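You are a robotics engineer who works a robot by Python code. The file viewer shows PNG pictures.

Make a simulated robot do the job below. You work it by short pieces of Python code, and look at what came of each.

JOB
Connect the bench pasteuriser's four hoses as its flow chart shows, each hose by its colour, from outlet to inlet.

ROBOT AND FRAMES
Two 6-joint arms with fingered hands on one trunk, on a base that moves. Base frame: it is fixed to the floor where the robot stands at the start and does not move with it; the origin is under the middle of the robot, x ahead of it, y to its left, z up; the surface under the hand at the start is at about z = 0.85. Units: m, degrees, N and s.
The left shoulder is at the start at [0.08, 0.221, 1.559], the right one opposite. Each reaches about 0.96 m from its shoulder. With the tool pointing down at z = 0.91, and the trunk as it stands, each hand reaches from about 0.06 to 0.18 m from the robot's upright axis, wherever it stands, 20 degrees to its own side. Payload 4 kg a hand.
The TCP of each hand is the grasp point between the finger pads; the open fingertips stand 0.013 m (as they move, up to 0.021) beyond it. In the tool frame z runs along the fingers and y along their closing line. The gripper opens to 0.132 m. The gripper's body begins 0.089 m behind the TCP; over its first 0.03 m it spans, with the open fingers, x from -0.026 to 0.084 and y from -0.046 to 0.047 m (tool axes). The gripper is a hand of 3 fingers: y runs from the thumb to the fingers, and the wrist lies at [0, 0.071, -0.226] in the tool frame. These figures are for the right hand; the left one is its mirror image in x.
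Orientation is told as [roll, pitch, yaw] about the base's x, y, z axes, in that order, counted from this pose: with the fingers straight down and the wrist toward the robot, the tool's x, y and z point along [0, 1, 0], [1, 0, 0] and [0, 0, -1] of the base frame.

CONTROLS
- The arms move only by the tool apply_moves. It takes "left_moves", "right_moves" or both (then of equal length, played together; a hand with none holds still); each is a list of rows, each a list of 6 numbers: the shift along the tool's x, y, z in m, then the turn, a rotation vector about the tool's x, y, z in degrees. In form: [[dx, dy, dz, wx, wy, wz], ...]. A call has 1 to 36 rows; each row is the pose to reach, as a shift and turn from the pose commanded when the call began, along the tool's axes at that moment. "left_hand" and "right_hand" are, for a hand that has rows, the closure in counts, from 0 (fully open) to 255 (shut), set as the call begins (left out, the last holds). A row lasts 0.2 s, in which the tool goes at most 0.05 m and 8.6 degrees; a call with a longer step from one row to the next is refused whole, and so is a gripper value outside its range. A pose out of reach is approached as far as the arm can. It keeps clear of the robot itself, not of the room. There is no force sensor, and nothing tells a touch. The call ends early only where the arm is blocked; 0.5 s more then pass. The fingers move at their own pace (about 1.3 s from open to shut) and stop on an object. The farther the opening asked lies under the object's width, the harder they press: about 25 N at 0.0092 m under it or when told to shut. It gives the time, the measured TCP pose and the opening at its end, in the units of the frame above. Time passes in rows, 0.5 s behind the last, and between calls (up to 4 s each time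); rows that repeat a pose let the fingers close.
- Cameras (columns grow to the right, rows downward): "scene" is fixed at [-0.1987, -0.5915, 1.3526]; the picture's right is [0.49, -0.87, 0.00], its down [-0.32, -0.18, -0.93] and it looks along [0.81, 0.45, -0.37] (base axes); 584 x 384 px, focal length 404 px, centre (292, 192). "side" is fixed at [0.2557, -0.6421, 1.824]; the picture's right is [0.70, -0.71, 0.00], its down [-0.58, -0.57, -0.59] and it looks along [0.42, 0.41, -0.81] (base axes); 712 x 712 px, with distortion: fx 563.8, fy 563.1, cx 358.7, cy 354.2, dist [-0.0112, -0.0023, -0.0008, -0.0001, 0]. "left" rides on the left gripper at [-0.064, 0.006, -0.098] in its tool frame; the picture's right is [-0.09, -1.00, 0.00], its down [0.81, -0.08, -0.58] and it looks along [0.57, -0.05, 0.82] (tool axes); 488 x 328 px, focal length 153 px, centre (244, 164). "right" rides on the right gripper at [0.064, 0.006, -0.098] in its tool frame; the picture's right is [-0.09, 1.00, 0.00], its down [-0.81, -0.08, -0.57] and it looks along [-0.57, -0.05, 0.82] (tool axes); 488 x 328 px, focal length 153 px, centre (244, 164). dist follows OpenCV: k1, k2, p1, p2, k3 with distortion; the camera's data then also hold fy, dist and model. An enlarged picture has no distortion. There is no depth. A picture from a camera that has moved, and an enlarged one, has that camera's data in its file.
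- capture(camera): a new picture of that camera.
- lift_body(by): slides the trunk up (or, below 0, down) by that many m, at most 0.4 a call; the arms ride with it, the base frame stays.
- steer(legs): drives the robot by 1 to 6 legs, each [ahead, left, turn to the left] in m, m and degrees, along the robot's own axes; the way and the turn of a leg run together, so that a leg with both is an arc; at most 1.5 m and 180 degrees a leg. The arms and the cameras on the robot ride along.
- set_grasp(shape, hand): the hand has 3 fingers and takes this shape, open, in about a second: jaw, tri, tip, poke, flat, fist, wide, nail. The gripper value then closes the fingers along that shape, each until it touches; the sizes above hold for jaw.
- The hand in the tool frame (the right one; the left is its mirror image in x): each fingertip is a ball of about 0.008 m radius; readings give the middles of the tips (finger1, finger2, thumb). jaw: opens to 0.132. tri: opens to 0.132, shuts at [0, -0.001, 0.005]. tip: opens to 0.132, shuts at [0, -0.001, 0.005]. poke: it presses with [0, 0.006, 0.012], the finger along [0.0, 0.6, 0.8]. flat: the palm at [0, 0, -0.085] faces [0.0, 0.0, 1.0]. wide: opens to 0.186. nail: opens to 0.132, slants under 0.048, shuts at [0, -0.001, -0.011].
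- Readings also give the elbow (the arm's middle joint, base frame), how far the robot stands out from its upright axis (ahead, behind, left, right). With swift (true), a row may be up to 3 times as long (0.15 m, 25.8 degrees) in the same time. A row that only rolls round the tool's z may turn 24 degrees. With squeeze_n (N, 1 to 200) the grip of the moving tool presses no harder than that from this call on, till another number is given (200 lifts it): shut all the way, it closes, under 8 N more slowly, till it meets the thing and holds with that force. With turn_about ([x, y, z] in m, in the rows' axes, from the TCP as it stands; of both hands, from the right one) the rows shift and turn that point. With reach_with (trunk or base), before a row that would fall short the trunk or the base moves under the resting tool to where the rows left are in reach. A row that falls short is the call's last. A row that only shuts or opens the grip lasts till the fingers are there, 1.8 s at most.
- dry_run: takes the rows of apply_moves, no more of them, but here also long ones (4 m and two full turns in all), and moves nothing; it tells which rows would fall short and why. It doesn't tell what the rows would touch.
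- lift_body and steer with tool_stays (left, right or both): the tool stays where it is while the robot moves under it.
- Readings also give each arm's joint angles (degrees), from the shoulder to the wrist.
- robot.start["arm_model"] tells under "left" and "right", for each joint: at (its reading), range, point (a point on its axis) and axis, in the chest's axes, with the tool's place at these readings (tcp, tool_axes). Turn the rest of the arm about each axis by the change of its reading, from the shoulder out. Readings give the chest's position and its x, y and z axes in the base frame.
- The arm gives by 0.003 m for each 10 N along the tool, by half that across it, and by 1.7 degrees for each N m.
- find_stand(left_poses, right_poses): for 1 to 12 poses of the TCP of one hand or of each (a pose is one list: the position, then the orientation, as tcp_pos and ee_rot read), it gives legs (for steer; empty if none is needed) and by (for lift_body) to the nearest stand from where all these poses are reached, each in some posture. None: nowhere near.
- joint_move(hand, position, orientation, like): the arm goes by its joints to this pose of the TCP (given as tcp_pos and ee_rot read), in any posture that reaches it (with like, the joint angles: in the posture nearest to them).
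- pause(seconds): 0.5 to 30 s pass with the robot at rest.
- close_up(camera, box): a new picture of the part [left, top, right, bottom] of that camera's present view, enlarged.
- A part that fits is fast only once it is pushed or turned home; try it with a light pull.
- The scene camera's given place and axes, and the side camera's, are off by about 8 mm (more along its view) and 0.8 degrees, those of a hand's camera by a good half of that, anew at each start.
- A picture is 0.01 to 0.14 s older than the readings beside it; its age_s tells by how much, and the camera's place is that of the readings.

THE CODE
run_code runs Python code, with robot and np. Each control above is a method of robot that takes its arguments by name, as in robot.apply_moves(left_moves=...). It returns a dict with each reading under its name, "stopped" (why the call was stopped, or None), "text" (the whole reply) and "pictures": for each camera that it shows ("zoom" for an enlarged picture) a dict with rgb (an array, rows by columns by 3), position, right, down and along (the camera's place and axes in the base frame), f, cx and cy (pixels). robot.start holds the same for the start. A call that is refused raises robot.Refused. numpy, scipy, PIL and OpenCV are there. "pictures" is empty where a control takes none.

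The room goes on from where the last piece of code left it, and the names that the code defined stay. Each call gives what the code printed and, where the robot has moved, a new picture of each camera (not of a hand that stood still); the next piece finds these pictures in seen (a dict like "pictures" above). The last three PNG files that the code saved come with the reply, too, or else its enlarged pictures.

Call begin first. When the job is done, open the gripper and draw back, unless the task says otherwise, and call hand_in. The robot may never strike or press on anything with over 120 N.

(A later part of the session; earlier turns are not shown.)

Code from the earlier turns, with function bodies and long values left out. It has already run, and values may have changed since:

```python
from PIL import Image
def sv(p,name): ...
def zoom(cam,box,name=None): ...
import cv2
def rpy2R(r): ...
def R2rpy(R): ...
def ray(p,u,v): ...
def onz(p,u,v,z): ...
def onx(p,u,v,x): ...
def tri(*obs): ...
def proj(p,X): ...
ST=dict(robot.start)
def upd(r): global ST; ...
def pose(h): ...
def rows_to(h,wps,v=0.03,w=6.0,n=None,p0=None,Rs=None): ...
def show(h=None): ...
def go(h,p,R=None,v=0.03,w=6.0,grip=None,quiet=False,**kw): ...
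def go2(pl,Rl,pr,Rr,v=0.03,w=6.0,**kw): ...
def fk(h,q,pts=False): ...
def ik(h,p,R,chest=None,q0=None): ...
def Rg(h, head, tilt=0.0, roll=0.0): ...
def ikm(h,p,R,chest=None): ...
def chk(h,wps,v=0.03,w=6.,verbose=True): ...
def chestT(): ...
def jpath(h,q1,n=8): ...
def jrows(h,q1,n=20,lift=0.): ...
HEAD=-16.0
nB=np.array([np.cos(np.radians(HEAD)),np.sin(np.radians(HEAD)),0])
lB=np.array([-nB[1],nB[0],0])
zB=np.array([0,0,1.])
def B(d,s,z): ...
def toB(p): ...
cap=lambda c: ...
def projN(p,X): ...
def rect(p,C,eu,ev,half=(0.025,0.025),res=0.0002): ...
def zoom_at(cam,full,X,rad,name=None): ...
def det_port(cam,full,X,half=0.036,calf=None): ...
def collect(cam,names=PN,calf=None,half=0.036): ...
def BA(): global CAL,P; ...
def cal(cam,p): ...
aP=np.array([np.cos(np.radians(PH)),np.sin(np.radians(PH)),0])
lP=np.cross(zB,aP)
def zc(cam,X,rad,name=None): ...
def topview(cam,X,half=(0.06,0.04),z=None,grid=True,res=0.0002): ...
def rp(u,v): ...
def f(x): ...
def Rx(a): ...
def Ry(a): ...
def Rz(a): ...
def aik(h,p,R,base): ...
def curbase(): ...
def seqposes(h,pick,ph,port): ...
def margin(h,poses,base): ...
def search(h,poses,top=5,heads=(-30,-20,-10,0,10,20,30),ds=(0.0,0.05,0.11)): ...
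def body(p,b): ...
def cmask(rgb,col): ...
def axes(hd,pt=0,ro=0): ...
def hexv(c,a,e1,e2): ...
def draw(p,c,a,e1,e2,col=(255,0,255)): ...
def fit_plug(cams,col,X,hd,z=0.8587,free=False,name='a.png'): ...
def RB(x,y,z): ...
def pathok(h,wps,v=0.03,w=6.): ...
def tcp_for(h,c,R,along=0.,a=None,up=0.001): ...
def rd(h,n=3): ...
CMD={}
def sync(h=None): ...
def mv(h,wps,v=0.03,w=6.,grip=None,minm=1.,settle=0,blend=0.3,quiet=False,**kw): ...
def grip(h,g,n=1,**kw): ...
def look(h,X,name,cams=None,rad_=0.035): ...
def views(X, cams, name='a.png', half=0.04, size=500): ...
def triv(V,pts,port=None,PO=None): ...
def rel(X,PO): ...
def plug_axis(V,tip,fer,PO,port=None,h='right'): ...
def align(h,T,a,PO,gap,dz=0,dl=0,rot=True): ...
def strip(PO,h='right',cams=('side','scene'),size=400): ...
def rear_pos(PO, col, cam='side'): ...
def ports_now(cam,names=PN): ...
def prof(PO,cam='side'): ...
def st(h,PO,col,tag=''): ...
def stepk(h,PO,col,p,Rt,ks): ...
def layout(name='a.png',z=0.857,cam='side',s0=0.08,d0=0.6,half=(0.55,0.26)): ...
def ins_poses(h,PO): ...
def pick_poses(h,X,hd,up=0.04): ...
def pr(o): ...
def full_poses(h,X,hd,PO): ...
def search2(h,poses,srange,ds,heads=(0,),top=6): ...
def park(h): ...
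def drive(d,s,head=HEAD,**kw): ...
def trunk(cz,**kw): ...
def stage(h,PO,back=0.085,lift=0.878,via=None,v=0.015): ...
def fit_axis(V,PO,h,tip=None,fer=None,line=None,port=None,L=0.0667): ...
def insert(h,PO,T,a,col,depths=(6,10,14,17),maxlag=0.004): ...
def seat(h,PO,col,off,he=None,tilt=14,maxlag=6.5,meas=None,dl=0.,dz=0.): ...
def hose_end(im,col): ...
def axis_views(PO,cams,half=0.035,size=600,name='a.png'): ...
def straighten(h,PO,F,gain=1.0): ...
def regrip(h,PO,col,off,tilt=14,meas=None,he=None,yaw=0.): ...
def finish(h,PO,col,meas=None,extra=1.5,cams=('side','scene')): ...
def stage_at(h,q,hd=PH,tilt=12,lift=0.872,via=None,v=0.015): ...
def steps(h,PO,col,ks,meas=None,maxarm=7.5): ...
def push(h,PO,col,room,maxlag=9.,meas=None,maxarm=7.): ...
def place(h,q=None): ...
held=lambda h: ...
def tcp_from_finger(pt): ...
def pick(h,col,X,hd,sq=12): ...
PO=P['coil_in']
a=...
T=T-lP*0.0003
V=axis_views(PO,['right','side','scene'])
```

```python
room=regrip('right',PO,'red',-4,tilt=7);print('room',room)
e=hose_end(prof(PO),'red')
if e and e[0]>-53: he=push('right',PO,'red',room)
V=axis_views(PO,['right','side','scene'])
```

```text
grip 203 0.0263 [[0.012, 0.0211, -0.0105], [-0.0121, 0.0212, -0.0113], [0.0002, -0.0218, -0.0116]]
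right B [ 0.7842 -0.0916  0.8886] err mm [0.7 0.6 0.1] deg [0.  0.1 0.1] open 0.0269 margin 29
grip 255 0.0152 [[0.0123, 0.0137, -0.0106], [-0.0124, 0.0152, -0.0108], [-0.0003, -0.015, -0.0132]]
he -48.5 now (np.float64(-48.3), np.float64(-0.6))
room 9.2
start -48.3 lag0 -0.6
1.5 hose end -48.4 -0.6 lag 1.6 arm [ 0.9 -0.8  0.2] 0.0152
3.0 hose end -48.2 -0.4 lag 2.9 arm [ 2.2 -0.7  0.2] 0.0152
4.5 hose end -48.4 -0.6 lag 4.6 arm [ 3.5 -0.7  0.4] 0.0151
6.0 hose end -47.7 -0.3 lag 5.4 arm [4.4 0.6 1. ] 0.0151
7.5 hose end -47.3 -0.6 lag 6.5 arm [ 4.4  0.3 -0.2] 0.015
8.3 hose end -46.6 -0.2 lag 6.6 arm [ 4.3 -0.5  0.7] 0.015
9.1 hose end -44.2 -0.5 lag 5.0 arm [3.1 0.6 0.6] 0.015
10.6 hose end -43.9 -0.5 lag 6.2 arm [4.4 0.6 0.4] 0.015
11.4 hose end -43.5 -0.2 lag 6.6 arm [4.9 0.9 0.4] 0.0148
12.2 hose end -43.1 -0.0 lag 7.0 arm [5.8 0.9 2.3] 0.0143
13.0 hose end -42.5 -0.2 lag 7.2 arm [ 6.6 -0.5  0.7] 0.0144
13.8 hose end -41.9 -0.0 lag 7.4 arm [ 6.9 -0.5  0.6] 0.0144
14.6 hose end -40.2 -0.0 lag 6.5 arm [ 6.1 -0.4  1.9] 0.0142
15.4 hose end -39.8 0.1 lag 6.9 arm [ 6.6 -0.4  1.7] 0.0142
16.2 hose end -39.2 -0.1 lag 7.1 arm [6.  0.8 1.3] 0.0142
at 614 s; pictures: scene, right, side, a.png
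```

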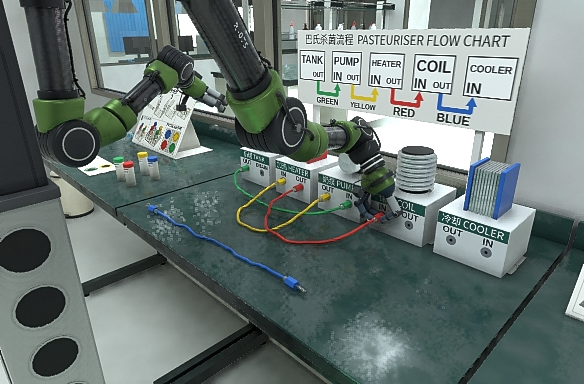

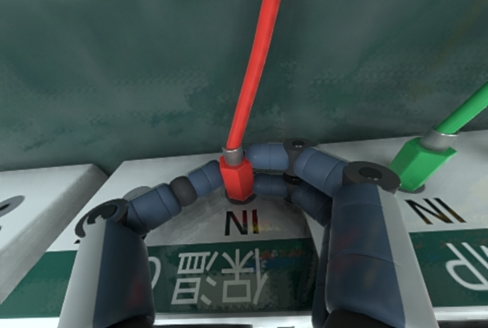

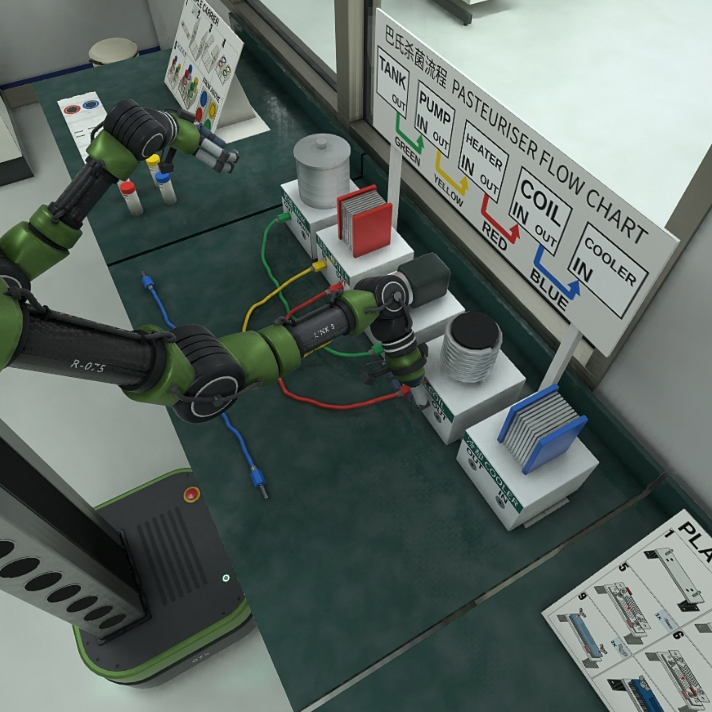

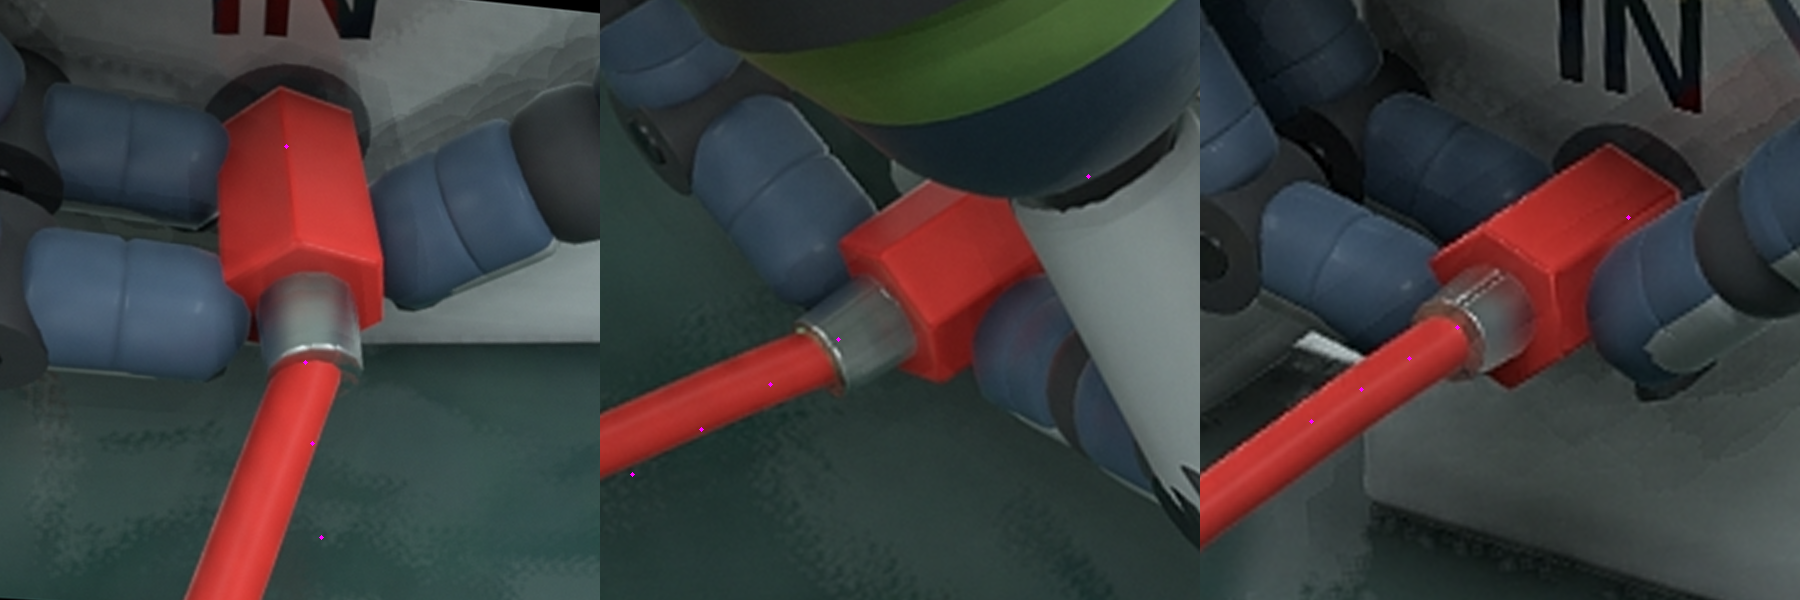

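```python
room=regrip('right',PO,'red',-8.5,tilt=11);print('room',room)
he=push('right',PO,'red',room)
if he>-37.6: finish('right',PO,'red')
else: V=axis_views(PO,['right','side','scene'])
```

```text
grip 203 0.0279 [[0.0122, 0.0219, -0.0105], [-0.0121, 0.0242, -0.0108], [-0.0003, -0.0222, -0.0117]]
right B [ 0.7891 -0.0913  0.8895] err mm [-0.6  0.8  0.9] deg [0. 0. 0.] open 0.0265 margin 31
grip 255 0.0137 [[0.0123, 0.0122, -0.0118], [-0.0121, 0.0161, -0.0107], [-0.0004, -0.0139, -0.0125]]
he -38.7 now (np.float64(-38.9), np.float64(-1.4))
room 3.900000000000002
start -38.9 lag0 0.3
1.5 hose end -38.8 -1.3 lag 1.7 arm [ 1.8 -0.6 -0.4] 0.0136
3.0 hose end -39.2 -1.5 lag 3.6 arm [ 3.1 -0.4 -0.5] 0.0136
4.5 hose end -39.1 -1.4 lag 5.0 arm [5.7 0.1 0.7] 0.0136
6.0 hose end -36.9 -1.0 lag 4.3 arm [5.  0.2 0.5] 0.0137
7.5 hose end -36.7 -0.8 lag 5.6 arm [6.  0.1 1. ] 0.0138
1.5 (np.float64(-36.8), np.float64(-0.8)) [ 7.3 -0.1  0.8]
-6.0 (np.float64(-36.8), np.float64(-0.8)) [-1.2  0.7  0.6]
-7.2 (np.float64(-36.6), np.float64(-0.8)) [-2.1  0.8  0.4]
-4.0 (np.float64(-36.8), np.float64(-1.0)) [0.9 1.1 0.4]
-6.0 (np.float64(-36.7), np.float64(-0.8)) [-1.   1.   0.4]
grip 198 0.0295 [[0.0112, 0.0231, -0.0111], [-0.0127, 0.0234, -0.0114], [-0.0004, -0.0236, -0.0115]]
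right B [ 0.731  -0.0918  0.9482] err mm [-0.2  0.3 -0.4] deg [ 0.   0.  -0.1] open 0.0297 margin 19
free (np.float64(-71.7), np.float64(-6.6))
at 630 s; pictures: scene, right, side, a.png
```

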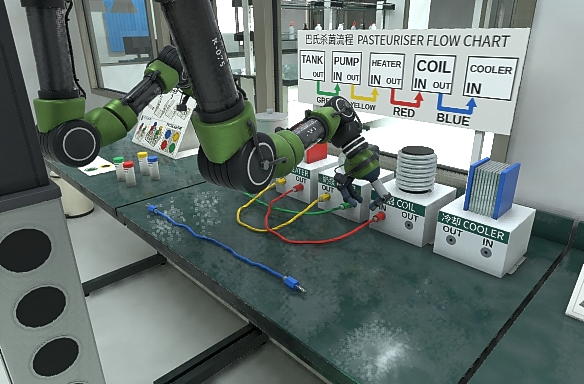

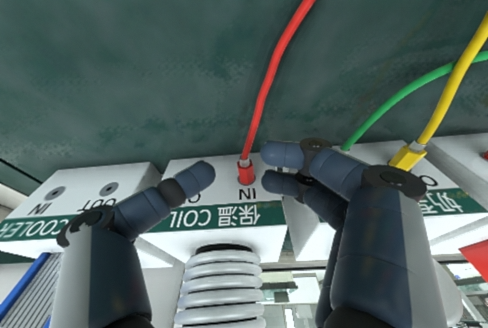

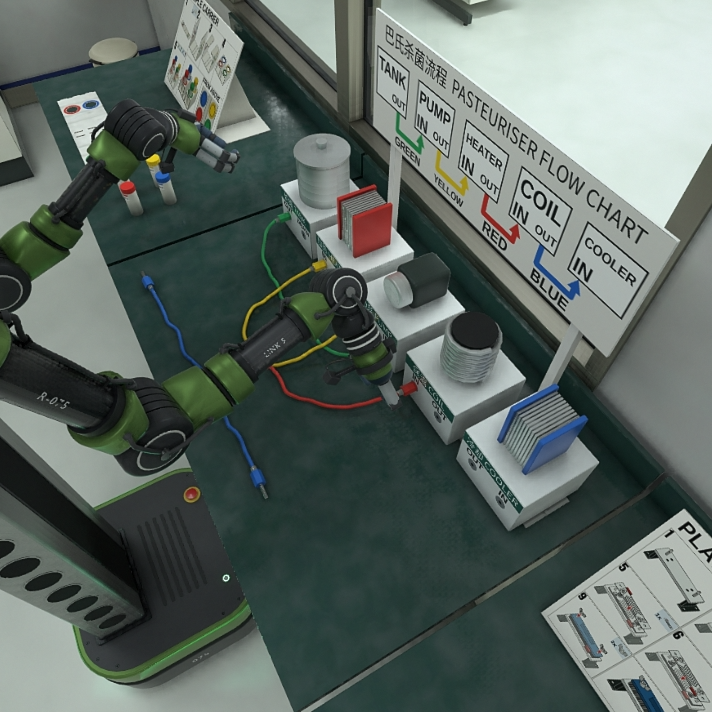

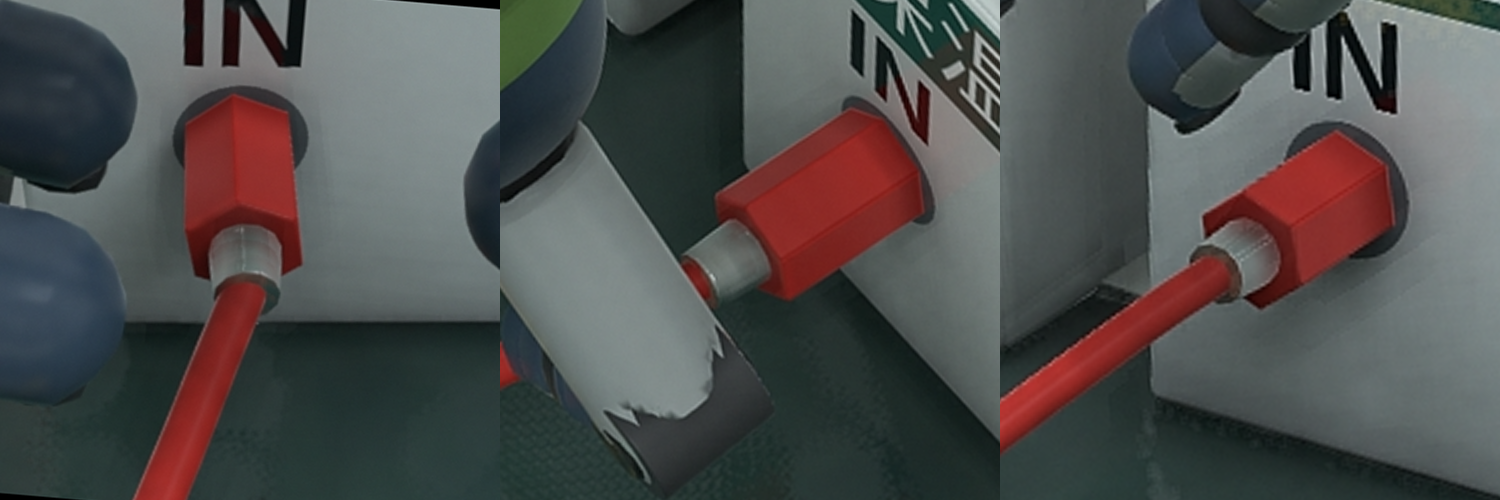

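```python
p,Rt=CMD['right']
mv('right',[(p+zB*0.07-aP*0.04,Rt)],v=0.03)
park('right')
print(hose_end(prof(PO),'red'))
layout('a.png',s0=0.03,half=(0.58,0.27))
```

```text
right B [ 0.6904 -0.0911  1.0191] err mm [-0.8  0.7  0.6] deg [ 0.  0. -0.] open 0.0297 margin 9
right B [ 0.6217 -0.2534  1.0592] err mm [-1.8 -1.2 -1.1] deg [ 0.  -0.3  0.1] open 0.0297 margin 14
(np.float64(-36.9), np.float64(-0.8))
at 634 s; pictures: scene, right, side, a.png
```

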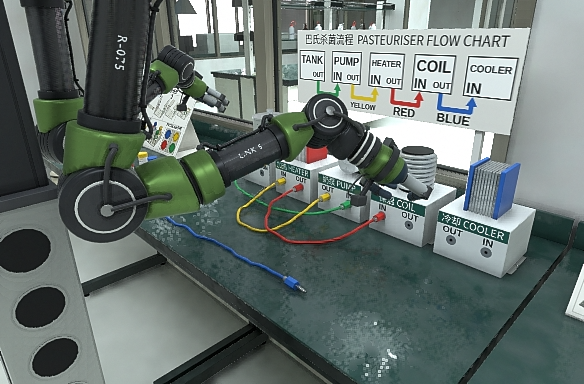

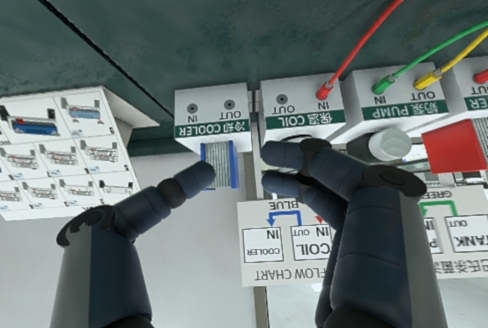

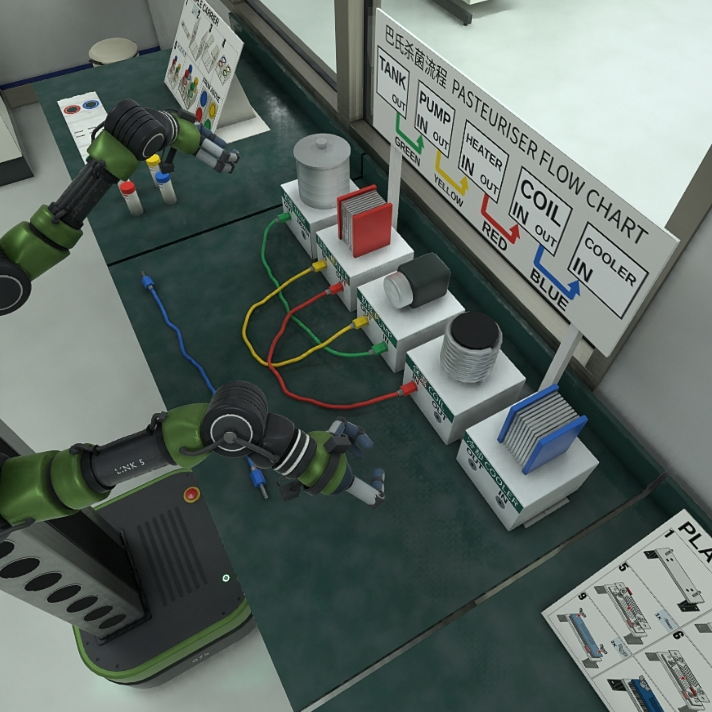

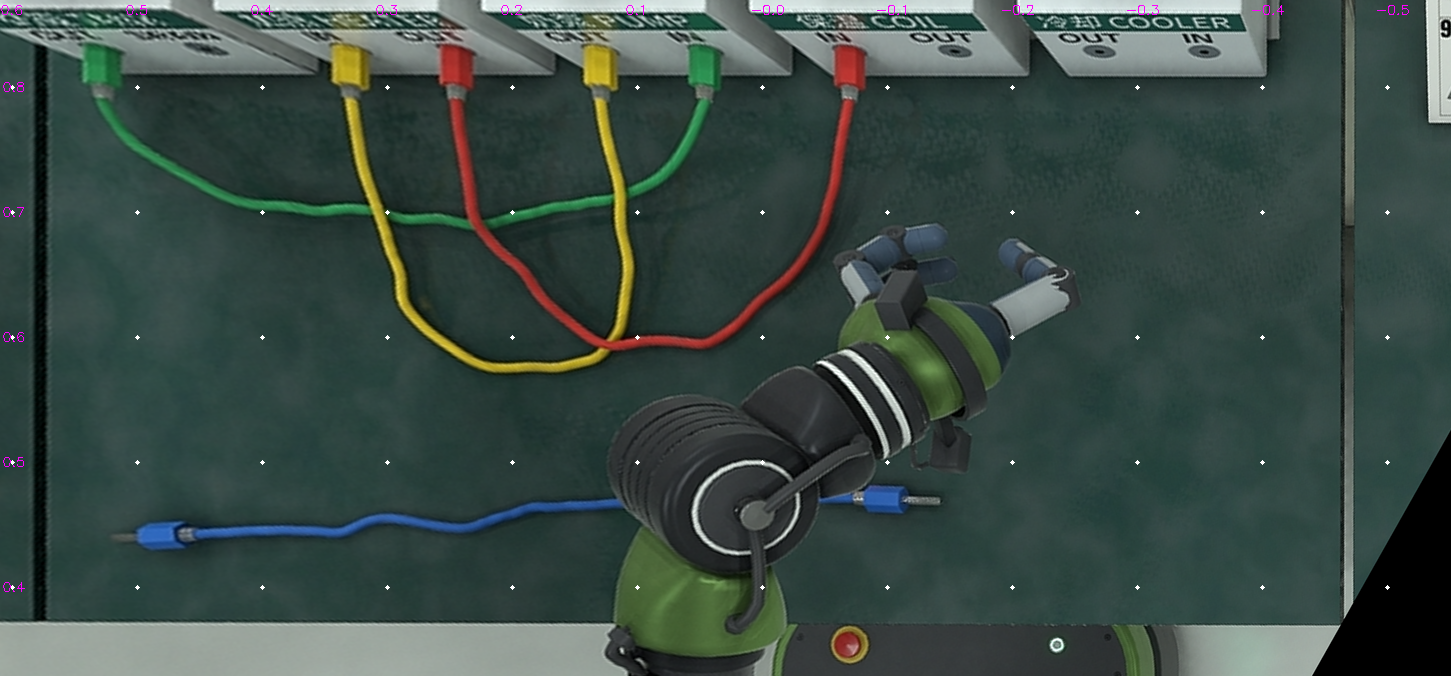

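```python
Xb,hb=fit_plug(['side','scene'],'blue',B(0.469,-0.098,0.8587),HEAD-90)
print(toB(Xb),hb)
print('left pick');search2('left',pick_poses('left',Xb,hb,0.06),np.arange(-0.4,0.11,0.05),(0.0,0.05,0.10,0.16))
print('right pick');search2('right',pick_poses('right',Xb,hb,0.06),np.arange(-0.4,0.31,0.05),(0.0,0.05,0.10,0.16))
for hrel in (-20,-40,-60,-80):
    print('right pick at (0.58,-0.5) hd',hrel);search2('right',pick_poses('right',B(0.58,-0.5,0.8587),HEAD+hrel,0.06),np.arange(-0.4,0.11,0.05),(0.05,0.10),top=3)
```

```text
blue B [ 0.4706 -0.1008  0.8587] head,pitch,roll [-108.825     0.0081   -1.5137] rms mm 0.99
[ 0.4706 -0.1008  0.8587] -108.82502365161274
left pick
[(48.8, 0.16, -0.05, 0.0, 1.58), (47.7, 0.1, -0.0, 0.0, 1.54), (47.3, 0.1, -0.0, 0.0, 1.58), (46.6, 0.1, 0.05, 0.0, 1.54), (46.2, 0.16, -0.1, 0.0, 1.58), (45.8, 0.1, -0.05, 0.0, 1.58)]
right pick
[(11.0, 0.16, -0.25, 0.0, 1.58), (9.5, 0.16, -0.3, 0.0, 1.54), (8.9, 0.16, -0.35, 0.0, 1.5), (7.9, 0.16, -0.4, 0.0, 1.46), (7.0, 0.1, -0.2, 0.0, 1.58), (6.7, 0.16, -0.2, 0.0, 1.58)]
right pick at (0.58,-0.5) hd -20
[(31.5, 0.1, -0.0, 0.0, 1.54), (30.7, 0.1, 0.05, 0.0, 1.5), (30.2, 0.1, 0.1, 0.0, 1.46)]
right pick at (0.58,-0.5) hd -40
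[(20.4, 0.1, -0.0, 0.0, 1.54), (19.6, 0.1, 0.05, 0.0, 1.5), (19.4, 0.1, 0.1, 0.0, 1.46)]
right pick at (0.58,-0.5) hd -60
[(11.1, 0.1, -0.0, 0.0, 1.54), (9.9, 0.1, 0.05, 0.0, 1.5), (9.5, 0.1, 0.1, 0.0, 1.46)]
right pick at (0.58,-0.5) hd -80
[(3.3, 0.1, -0.1, 0.0, 1.58), (3.0, 0.1, -0.0, 0.0, 1.54), (2.3, 0.1, 0.05, 0.0, 1.5)]
at 634 s; pictures: a.png
```

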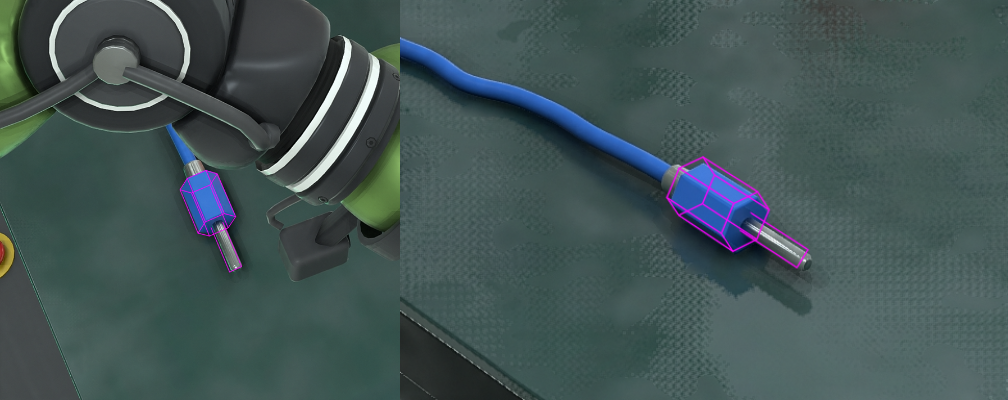

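```python
print([k for k in ST if 'elbow' in k]); 
for k in ST:
    if 'elbow' in k or 'stand' in k: print(k,ST[k], toB(np.array(ST[k])) if 'elbow' in k else '')
print(toB(np.array([-0.1987,-0.5915,1.3526])))
drag=pick_poses('left',Xb,hb,0.06)+[(B(0.49,-0.2,0.87),Rg('left',HEAD-85,0)),(B(0.53,-0.30,0.87),Rg('left',HEAD-65,0)),(B(0.60,-0.38,0.87),Rg('left',HEAD-45,0))]
search2('left',drag,np.arange(-0.4,0.11,0.05),(0.05,0.10,0.16),top=12)
XL,hL=fit_plug(['side','scene'],'blue',B(0.44,0.48,0.8587),HEAD+90)
```

```text
['left_elbow', 'right_elbow']
left_elbow [0.2854, 0.2399, 1.1451] [0.2082 0.3093 1.1451]
right_elbow [0.1008, -0.1291, 1.1618] [ 0.1325 -0.0963  1.1618]
stands out [0.543, 0.29, 0.432, 0.428] 
[-0.028  -0.6234  1.3526]
[(25.1, 0.16, -0.2, 0.0, 1.5), (22.6, 0.16, -0.15, 0.0, 1.46), (19.2, 0.16, -0.2, 0.0, 1.46), (18.3, 0.1, -0.2, 0.0, 1.46), (17.8, 0.16, -0.25, 0.0, 1.54), (17.5, 0.16, -0.25, 0.0, 1.58), (16.7, 0.16, -0.15, 0.0, 1.42), (16.3, 0.1, -0.15, 0.0, 1.42), (16.2, 0.1, -0.2, 0.0, 1.42), (16.1, 0.16, -0.25, 0.0, 1.5), (14.5, 0.16, -0.2, 0.0, 1.54), (14.1, 0.16, -0.25, 0.0, 1.46)]
blue B [0.443  0.4715 0.8587] head,pitch,roll [76.5218 -0.0005 -0.1037] rms mm 55.67
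at 634 s; pictures: a.png
```

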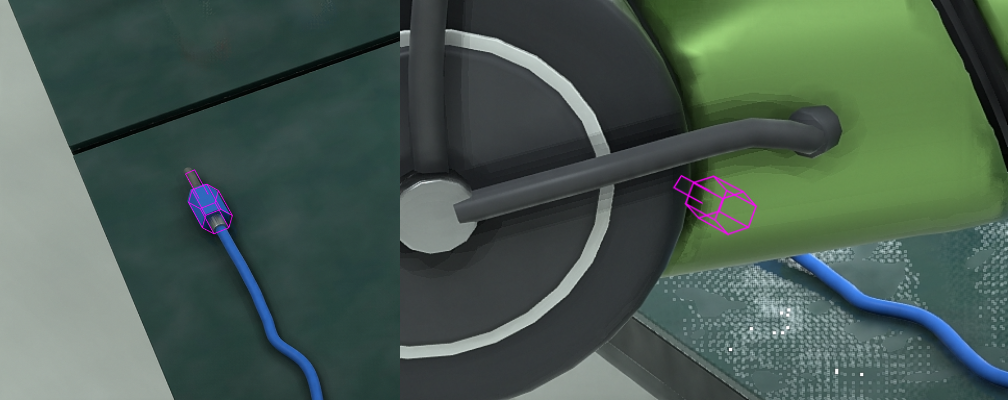

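```python
drive(0.10,-0.02)
trunk(1.54)
Rh=Rg('left',hb,0)
print(toB(CMD['left'][0]))
mv('left',[(B(0.50,0.12,1.02),Rg('left',HEAD-50,15)),(np.array([Xb[0],Xb[1],0.915]),Rh)],v=0.035,w=7,grip=188,settle=1)
Xb,hb=fit_plug(['left'],'blue',Xb,hb)
```

```text
base [ 0.093  -0.0177  0.    ] -16.4
chest z 1.5379
[0.6281 0.3277 1.1543]
left B [ 0.4711 -0.1018  0.9147] err mm [ 0.5 -1.  -0.3] deg [ 0.1 -0.   0. ] open 0.035 margin 15
blue B [ 0.4705 -0.1003  0.8587] head,pitch,roll [-108.3191   -0.0052   -0.0516] rms mm 0.24
at 642 s; pictures: scene, right, left, side, a.png
```

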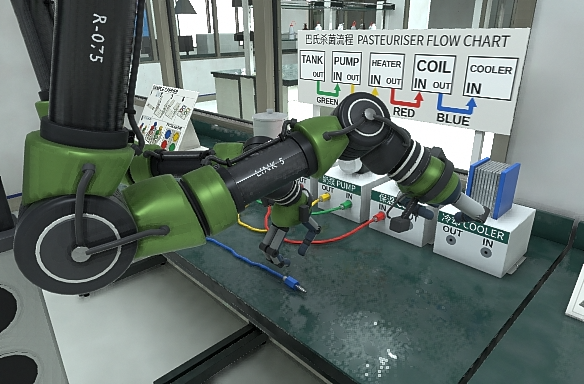

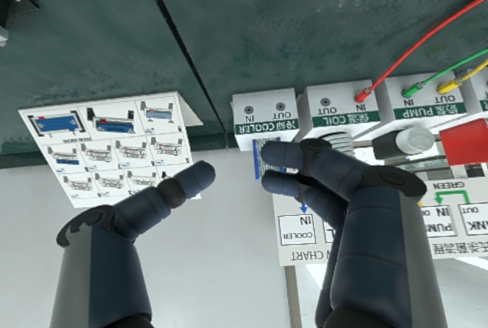

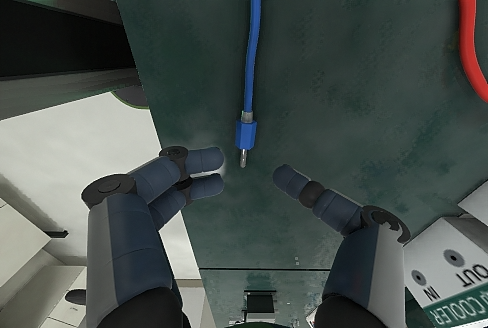

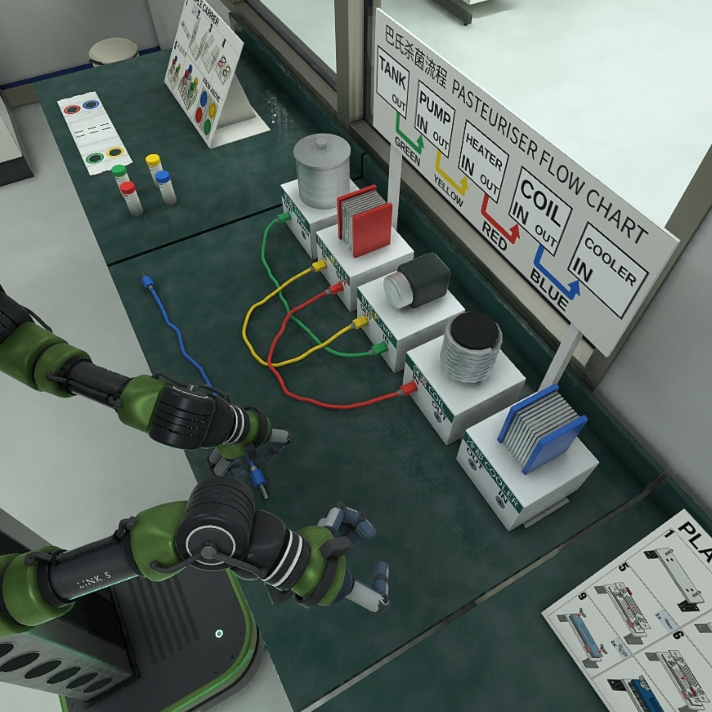

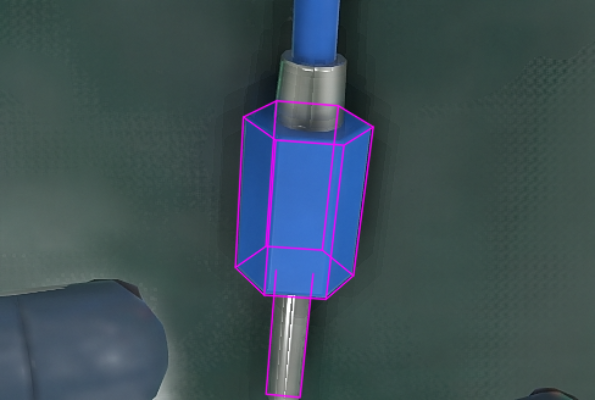

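```python
t,R,hd=pick('left','blue',Xb,hb)
print(held('left'))
```

```text
left B [ 0.4716 -0.0995  0.8811] err mm [1.1 0.8 1.1] deg [0.1 0.2 0.2] open 0.035 margin 49
blue B [ 0.4712 -0.1025  0.8587] head,pitch,roll [-108.3268   -0.004     0.1811] rms mm 0.25
left B [ 0.4708 -0.1005  0.852 ] err mm [0.4 2.6 0. ] deg [0.1 0.2 0.2] open 0.035 margin 52
blue B [ 0.4721 -0.1019  0.8587] head,pitch,roll [-108.1      -0.0153   -0.184 ] rms mm 0.37
off in tool [ 1.3 -1.3 -0. ]
blue B [ 0.4716 -0.0993  0.8587] head,pitch,roll [-108.1777   -0.016    -0.0338] rms mm 0.41
off in tool [-5.   0.2  0. ]
left B [ 0.4729 -0.0992  0.8497] err mm [1.2 0.2 3.2] deg [ 0.1 -0.   0.1] open 0.0351 margin 53
grip 255 0.0191 [[-0.0121, 0.0163, -0.0109], [0.0117, 0.0172, -0.0113], [-0.0003, -0.0179, -0.0133]]
left B [ 0.4706 -0.098   0.8582] err mm [-1.1  1.4 -0.3] deg [0.  0.1 0.1] open 0.0185 margin 53
grip 255 0.0177 [[-0.0114, 0.017, -0.0109], [0.0127, 0.0169, -0.012], [-0.0003, -0.017, -0.0129]]
0.0177 [[-0.0114, 0.017, -0.0109], [0.0127, 0.0169, -0.012], [-0.0003, -0.017, -0.0129]]
True
at 652 s; pictures: scene, left, side, b.png, a.png
```

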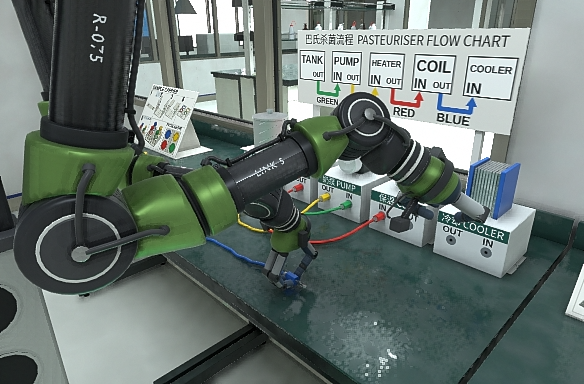

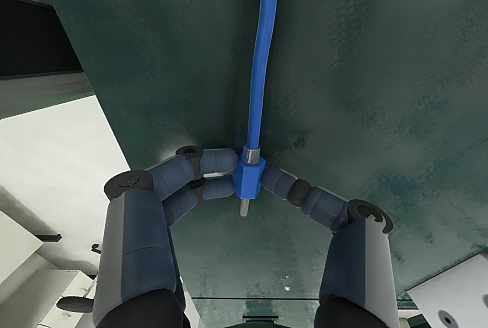

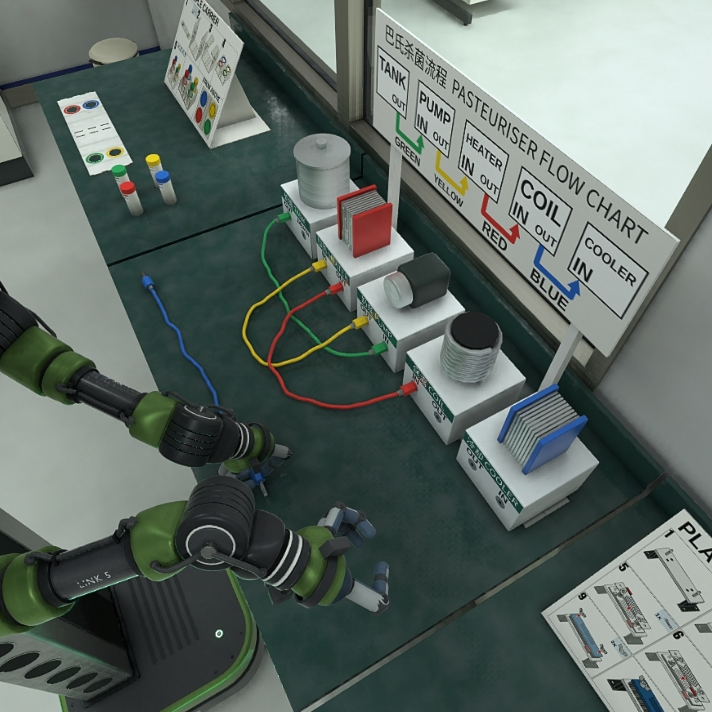

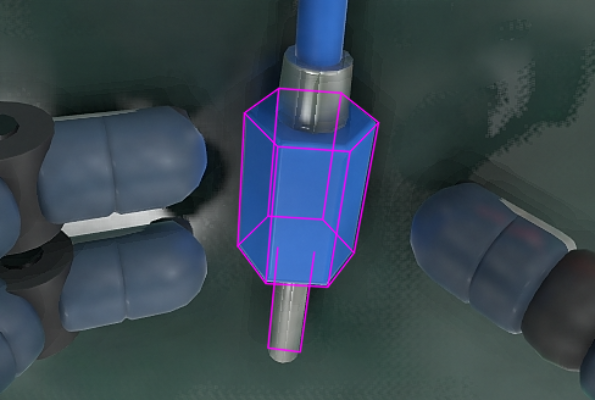

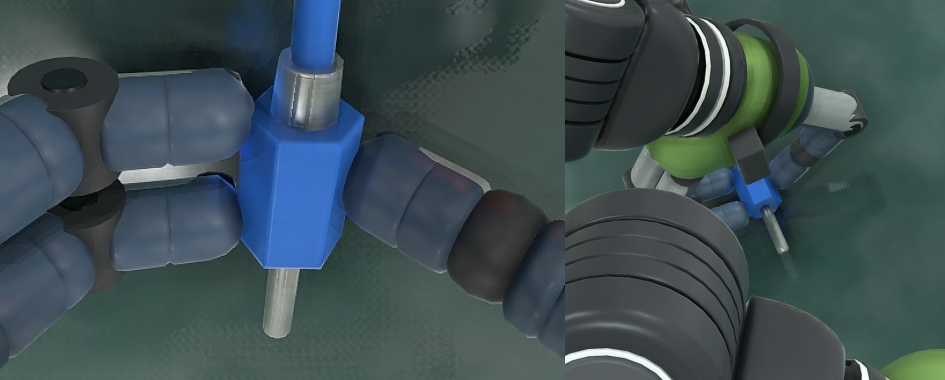

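```python
mv('left',[(t+zB*0.02,R),(B(0.49,-0.15,0.875),Rg('left',HEAD-85,0))],v=0.012,w=4,settle=1)
print(held('left'))
if held('left'):
    drive(0.093,-0.24)
    print(held('left'),toB(pose('left')[0]))
layout('a.png',s0=-0.1,half=(0.58,0.27))
```

```text
left B [ 0.4902 -0.1517  0.8745] err mm [ 0.2 -1.7 -0.5] deg [-0.   0.1 -0.1] open 0.0177 margin 48
True
base [ 0.0965 -0.2433  0.    ] -16.3
True [ 0.4906 -0.3702  0.8745]
at 656 s; pictures: scene, right, left, side, a.png
```

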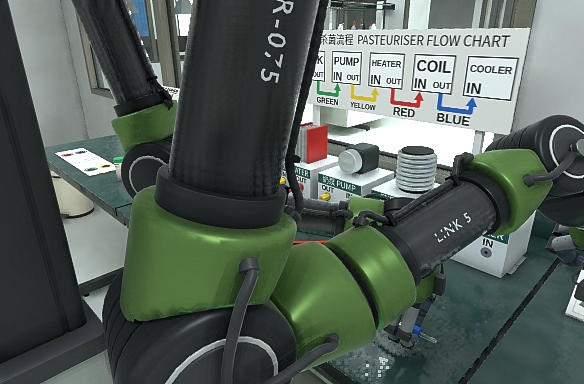

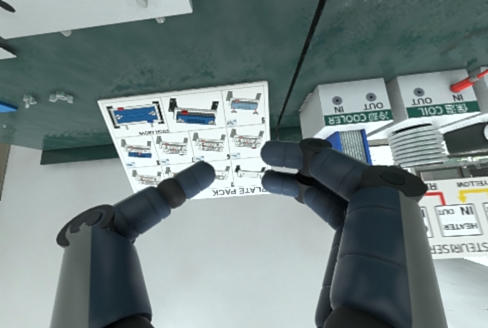

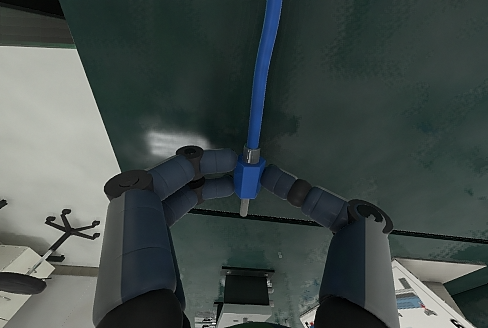

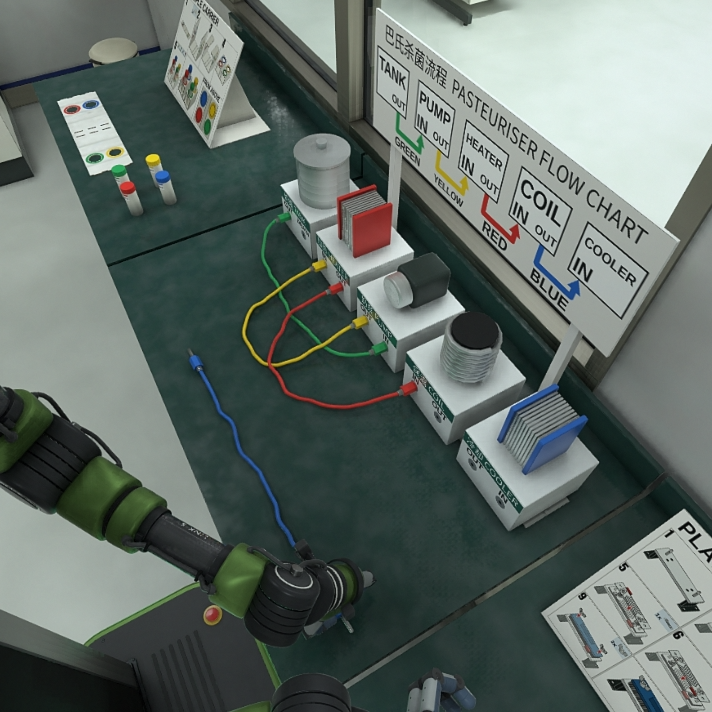

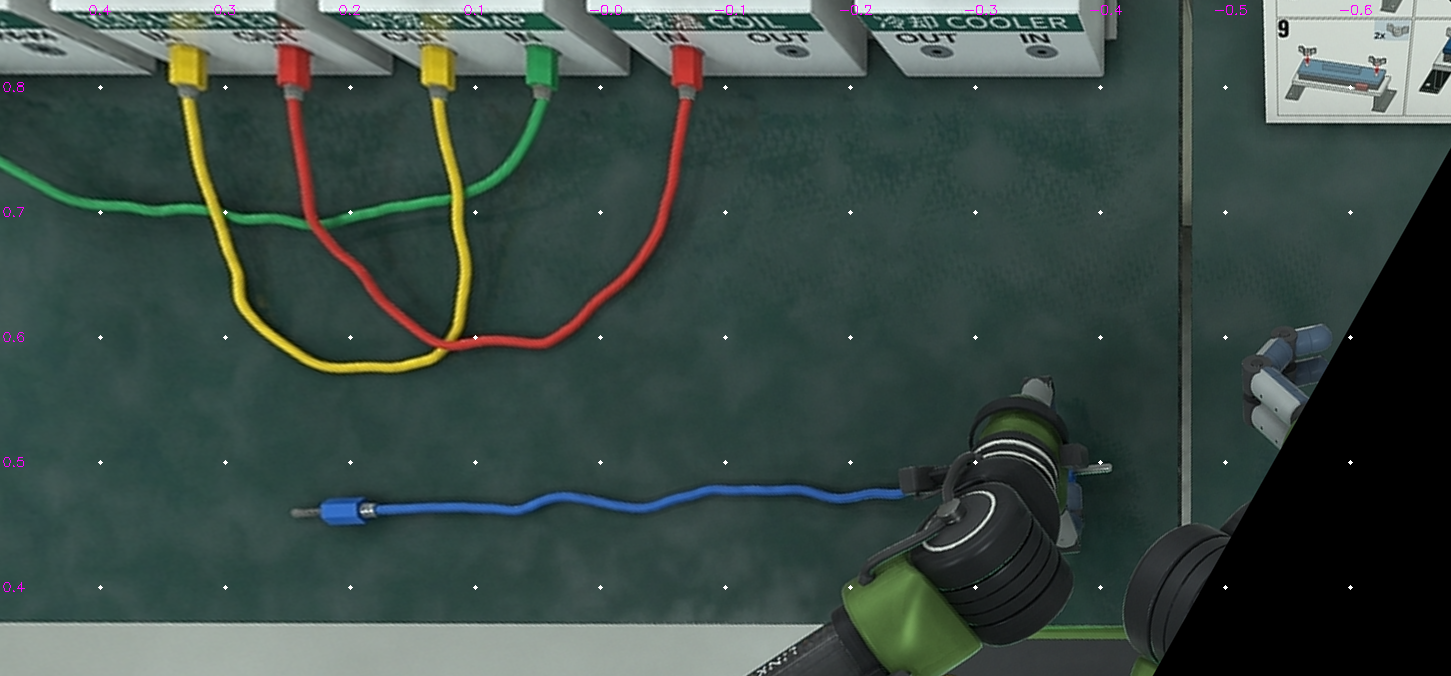

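```python
def layout2(cam,name,s0,d0,half,z=0.852,res_=0.0008):
    p=cal(cam,cap(cam));C=B(d0,s0,z)
    im=rect(p,C,-lB,-nB,half,res_).copy()
    for s in np.arange(-1.2,0.8,0.1):
        u=int((half[0]-(s-s0))/res_);cv2.putText(im,'%.1f'%s,(u-12,14),0,0.45,(255,0,255),1)
        for d in np.arange(0.4,0.85,0.1):
            v=int((half[1]-(d-d0))/res_);cv2.circle(im,(u,v),2,(255,255,255),-1);cv2.putText(im,'%.1f'%d,(2,v+4),0,0.45,(255,0,255),1)
    Image.fromarray(im).save(name)
layout2('right','a.png',-0.7,0.6,(0.4,0.27))
z_=robot.close_up(camera='left',box=[170,200,380,328])
```

```text
at 656 s; pictures: a.png
```

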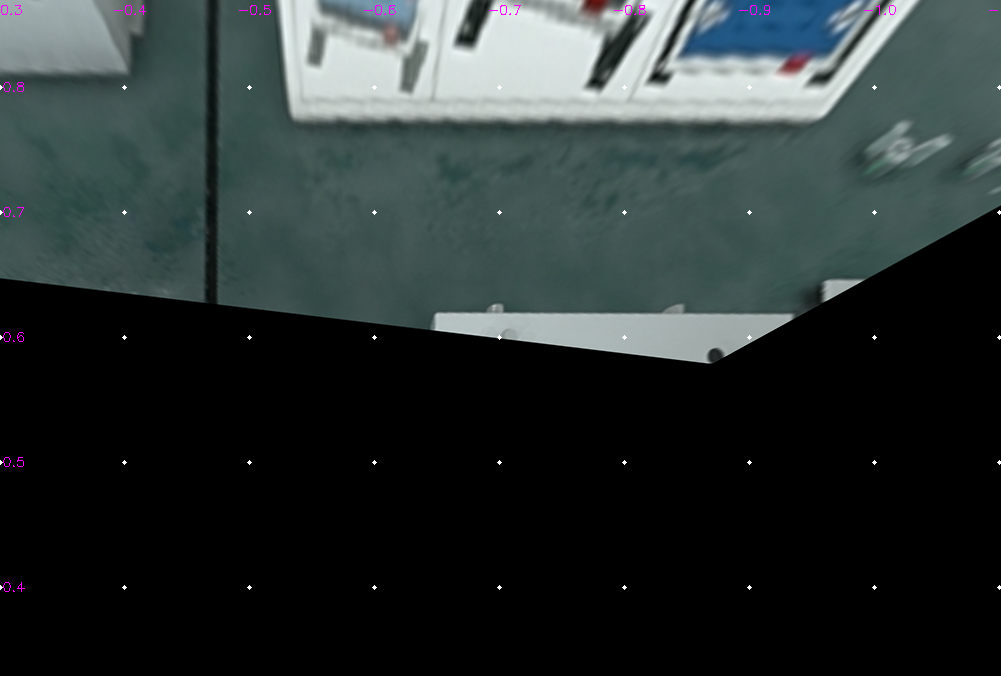

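```python
for cz in (1.54,1.5,1.46):
    b=curbase()
    print(cz,[round(margin('left',[(B(d,s,0.86),Rg('left',HEAD+hr,0))],(b[0],b[1],b[2],cz))) for d,s,hr in [(0.49,-0.37,-85),(0.54,-0.40,-65),(0.60,-0.40,-45),(0.66,-0.37,-25),(0.66,-0.35,-15)]])
```

```text
1.54 [51, 30, -99, -99, -99]
1.5 [45, 38, 16, -99, -99]
1.46 [39, 32, 28, -99, -1]
at 656 s; pictures: none, as the robot has not moved
```

```python
for cz in (1.5,1.48,1.46):
    b=curbase()
    print(cz,[round(margin('left',[(B(d,s,0.86),Rg('left',HEAD+hr,0))],(b[0],b[1],b[2],cz))) for d,s,hr in [(0.61,-0.38,-35),(0.62,-0.36,-30),(0.63,-0.36,-30),(0.64,-0.35,-25)]])
print(toB(pose('right')[0]))
p,Rt=CMD['right'];mv('right',[(p+zB*0.07+lB*0.04,Rt)],v=0.03)
keep=CMD['left'];trunk(1.47,tool_stays='left');CMD['left']=keep
print(toB(pose('right')[0]),toB(pose('left')[0]),held('left'))
```

```text
1.5 [13, 14, 8, 0]
1.48 [21, 22, 18, 14]
1.46 [24, 22, 23, 22]
[ 0.5562 -0.5911  1.0779]
right B [ 0.5574 -0.5526  1.1479] err mm [ 1.2 -1.5 -0. ] deg [ 0.1 -0.  -0. ] open 0.0297 margin 8
chest z 1.4704
[ 0.5568 -0.5502  1.0815] [ 0.4905 -0.3691  0.8752] True
at 660 s; pictures: scene, right, side
```

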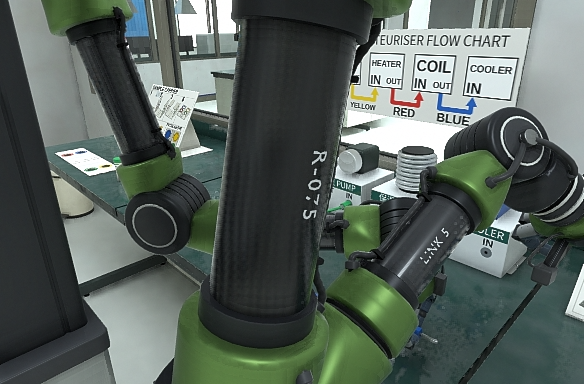

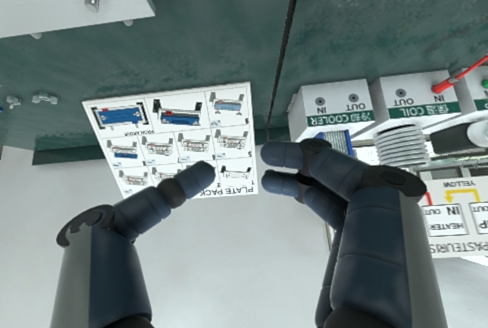

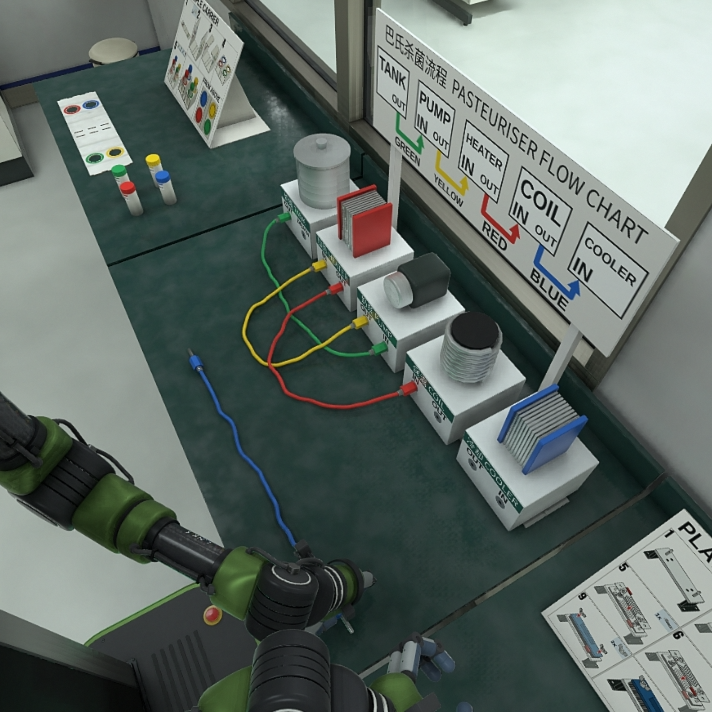

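```python
mv('left',[(B(0.55,-0.38,0.872),Rg('left',HEAD-60,0)),(B(0.64,-0.355,0.872),Rg('left',HEAD-28,0))],v=0.012,w=4,settle=1)
print(held('left'))
layout('a.png',s0=-0.1,half=(0.58,0.27))
```

```text
left B [ 0.6405 -0.355   0.873 ] err mm [ 0.5 -0.   1. ] deg [ 0.   0.  -0.2] open 0.0169 margin 23
True
at 664 s; pictures: scene, left, side, a.png
```

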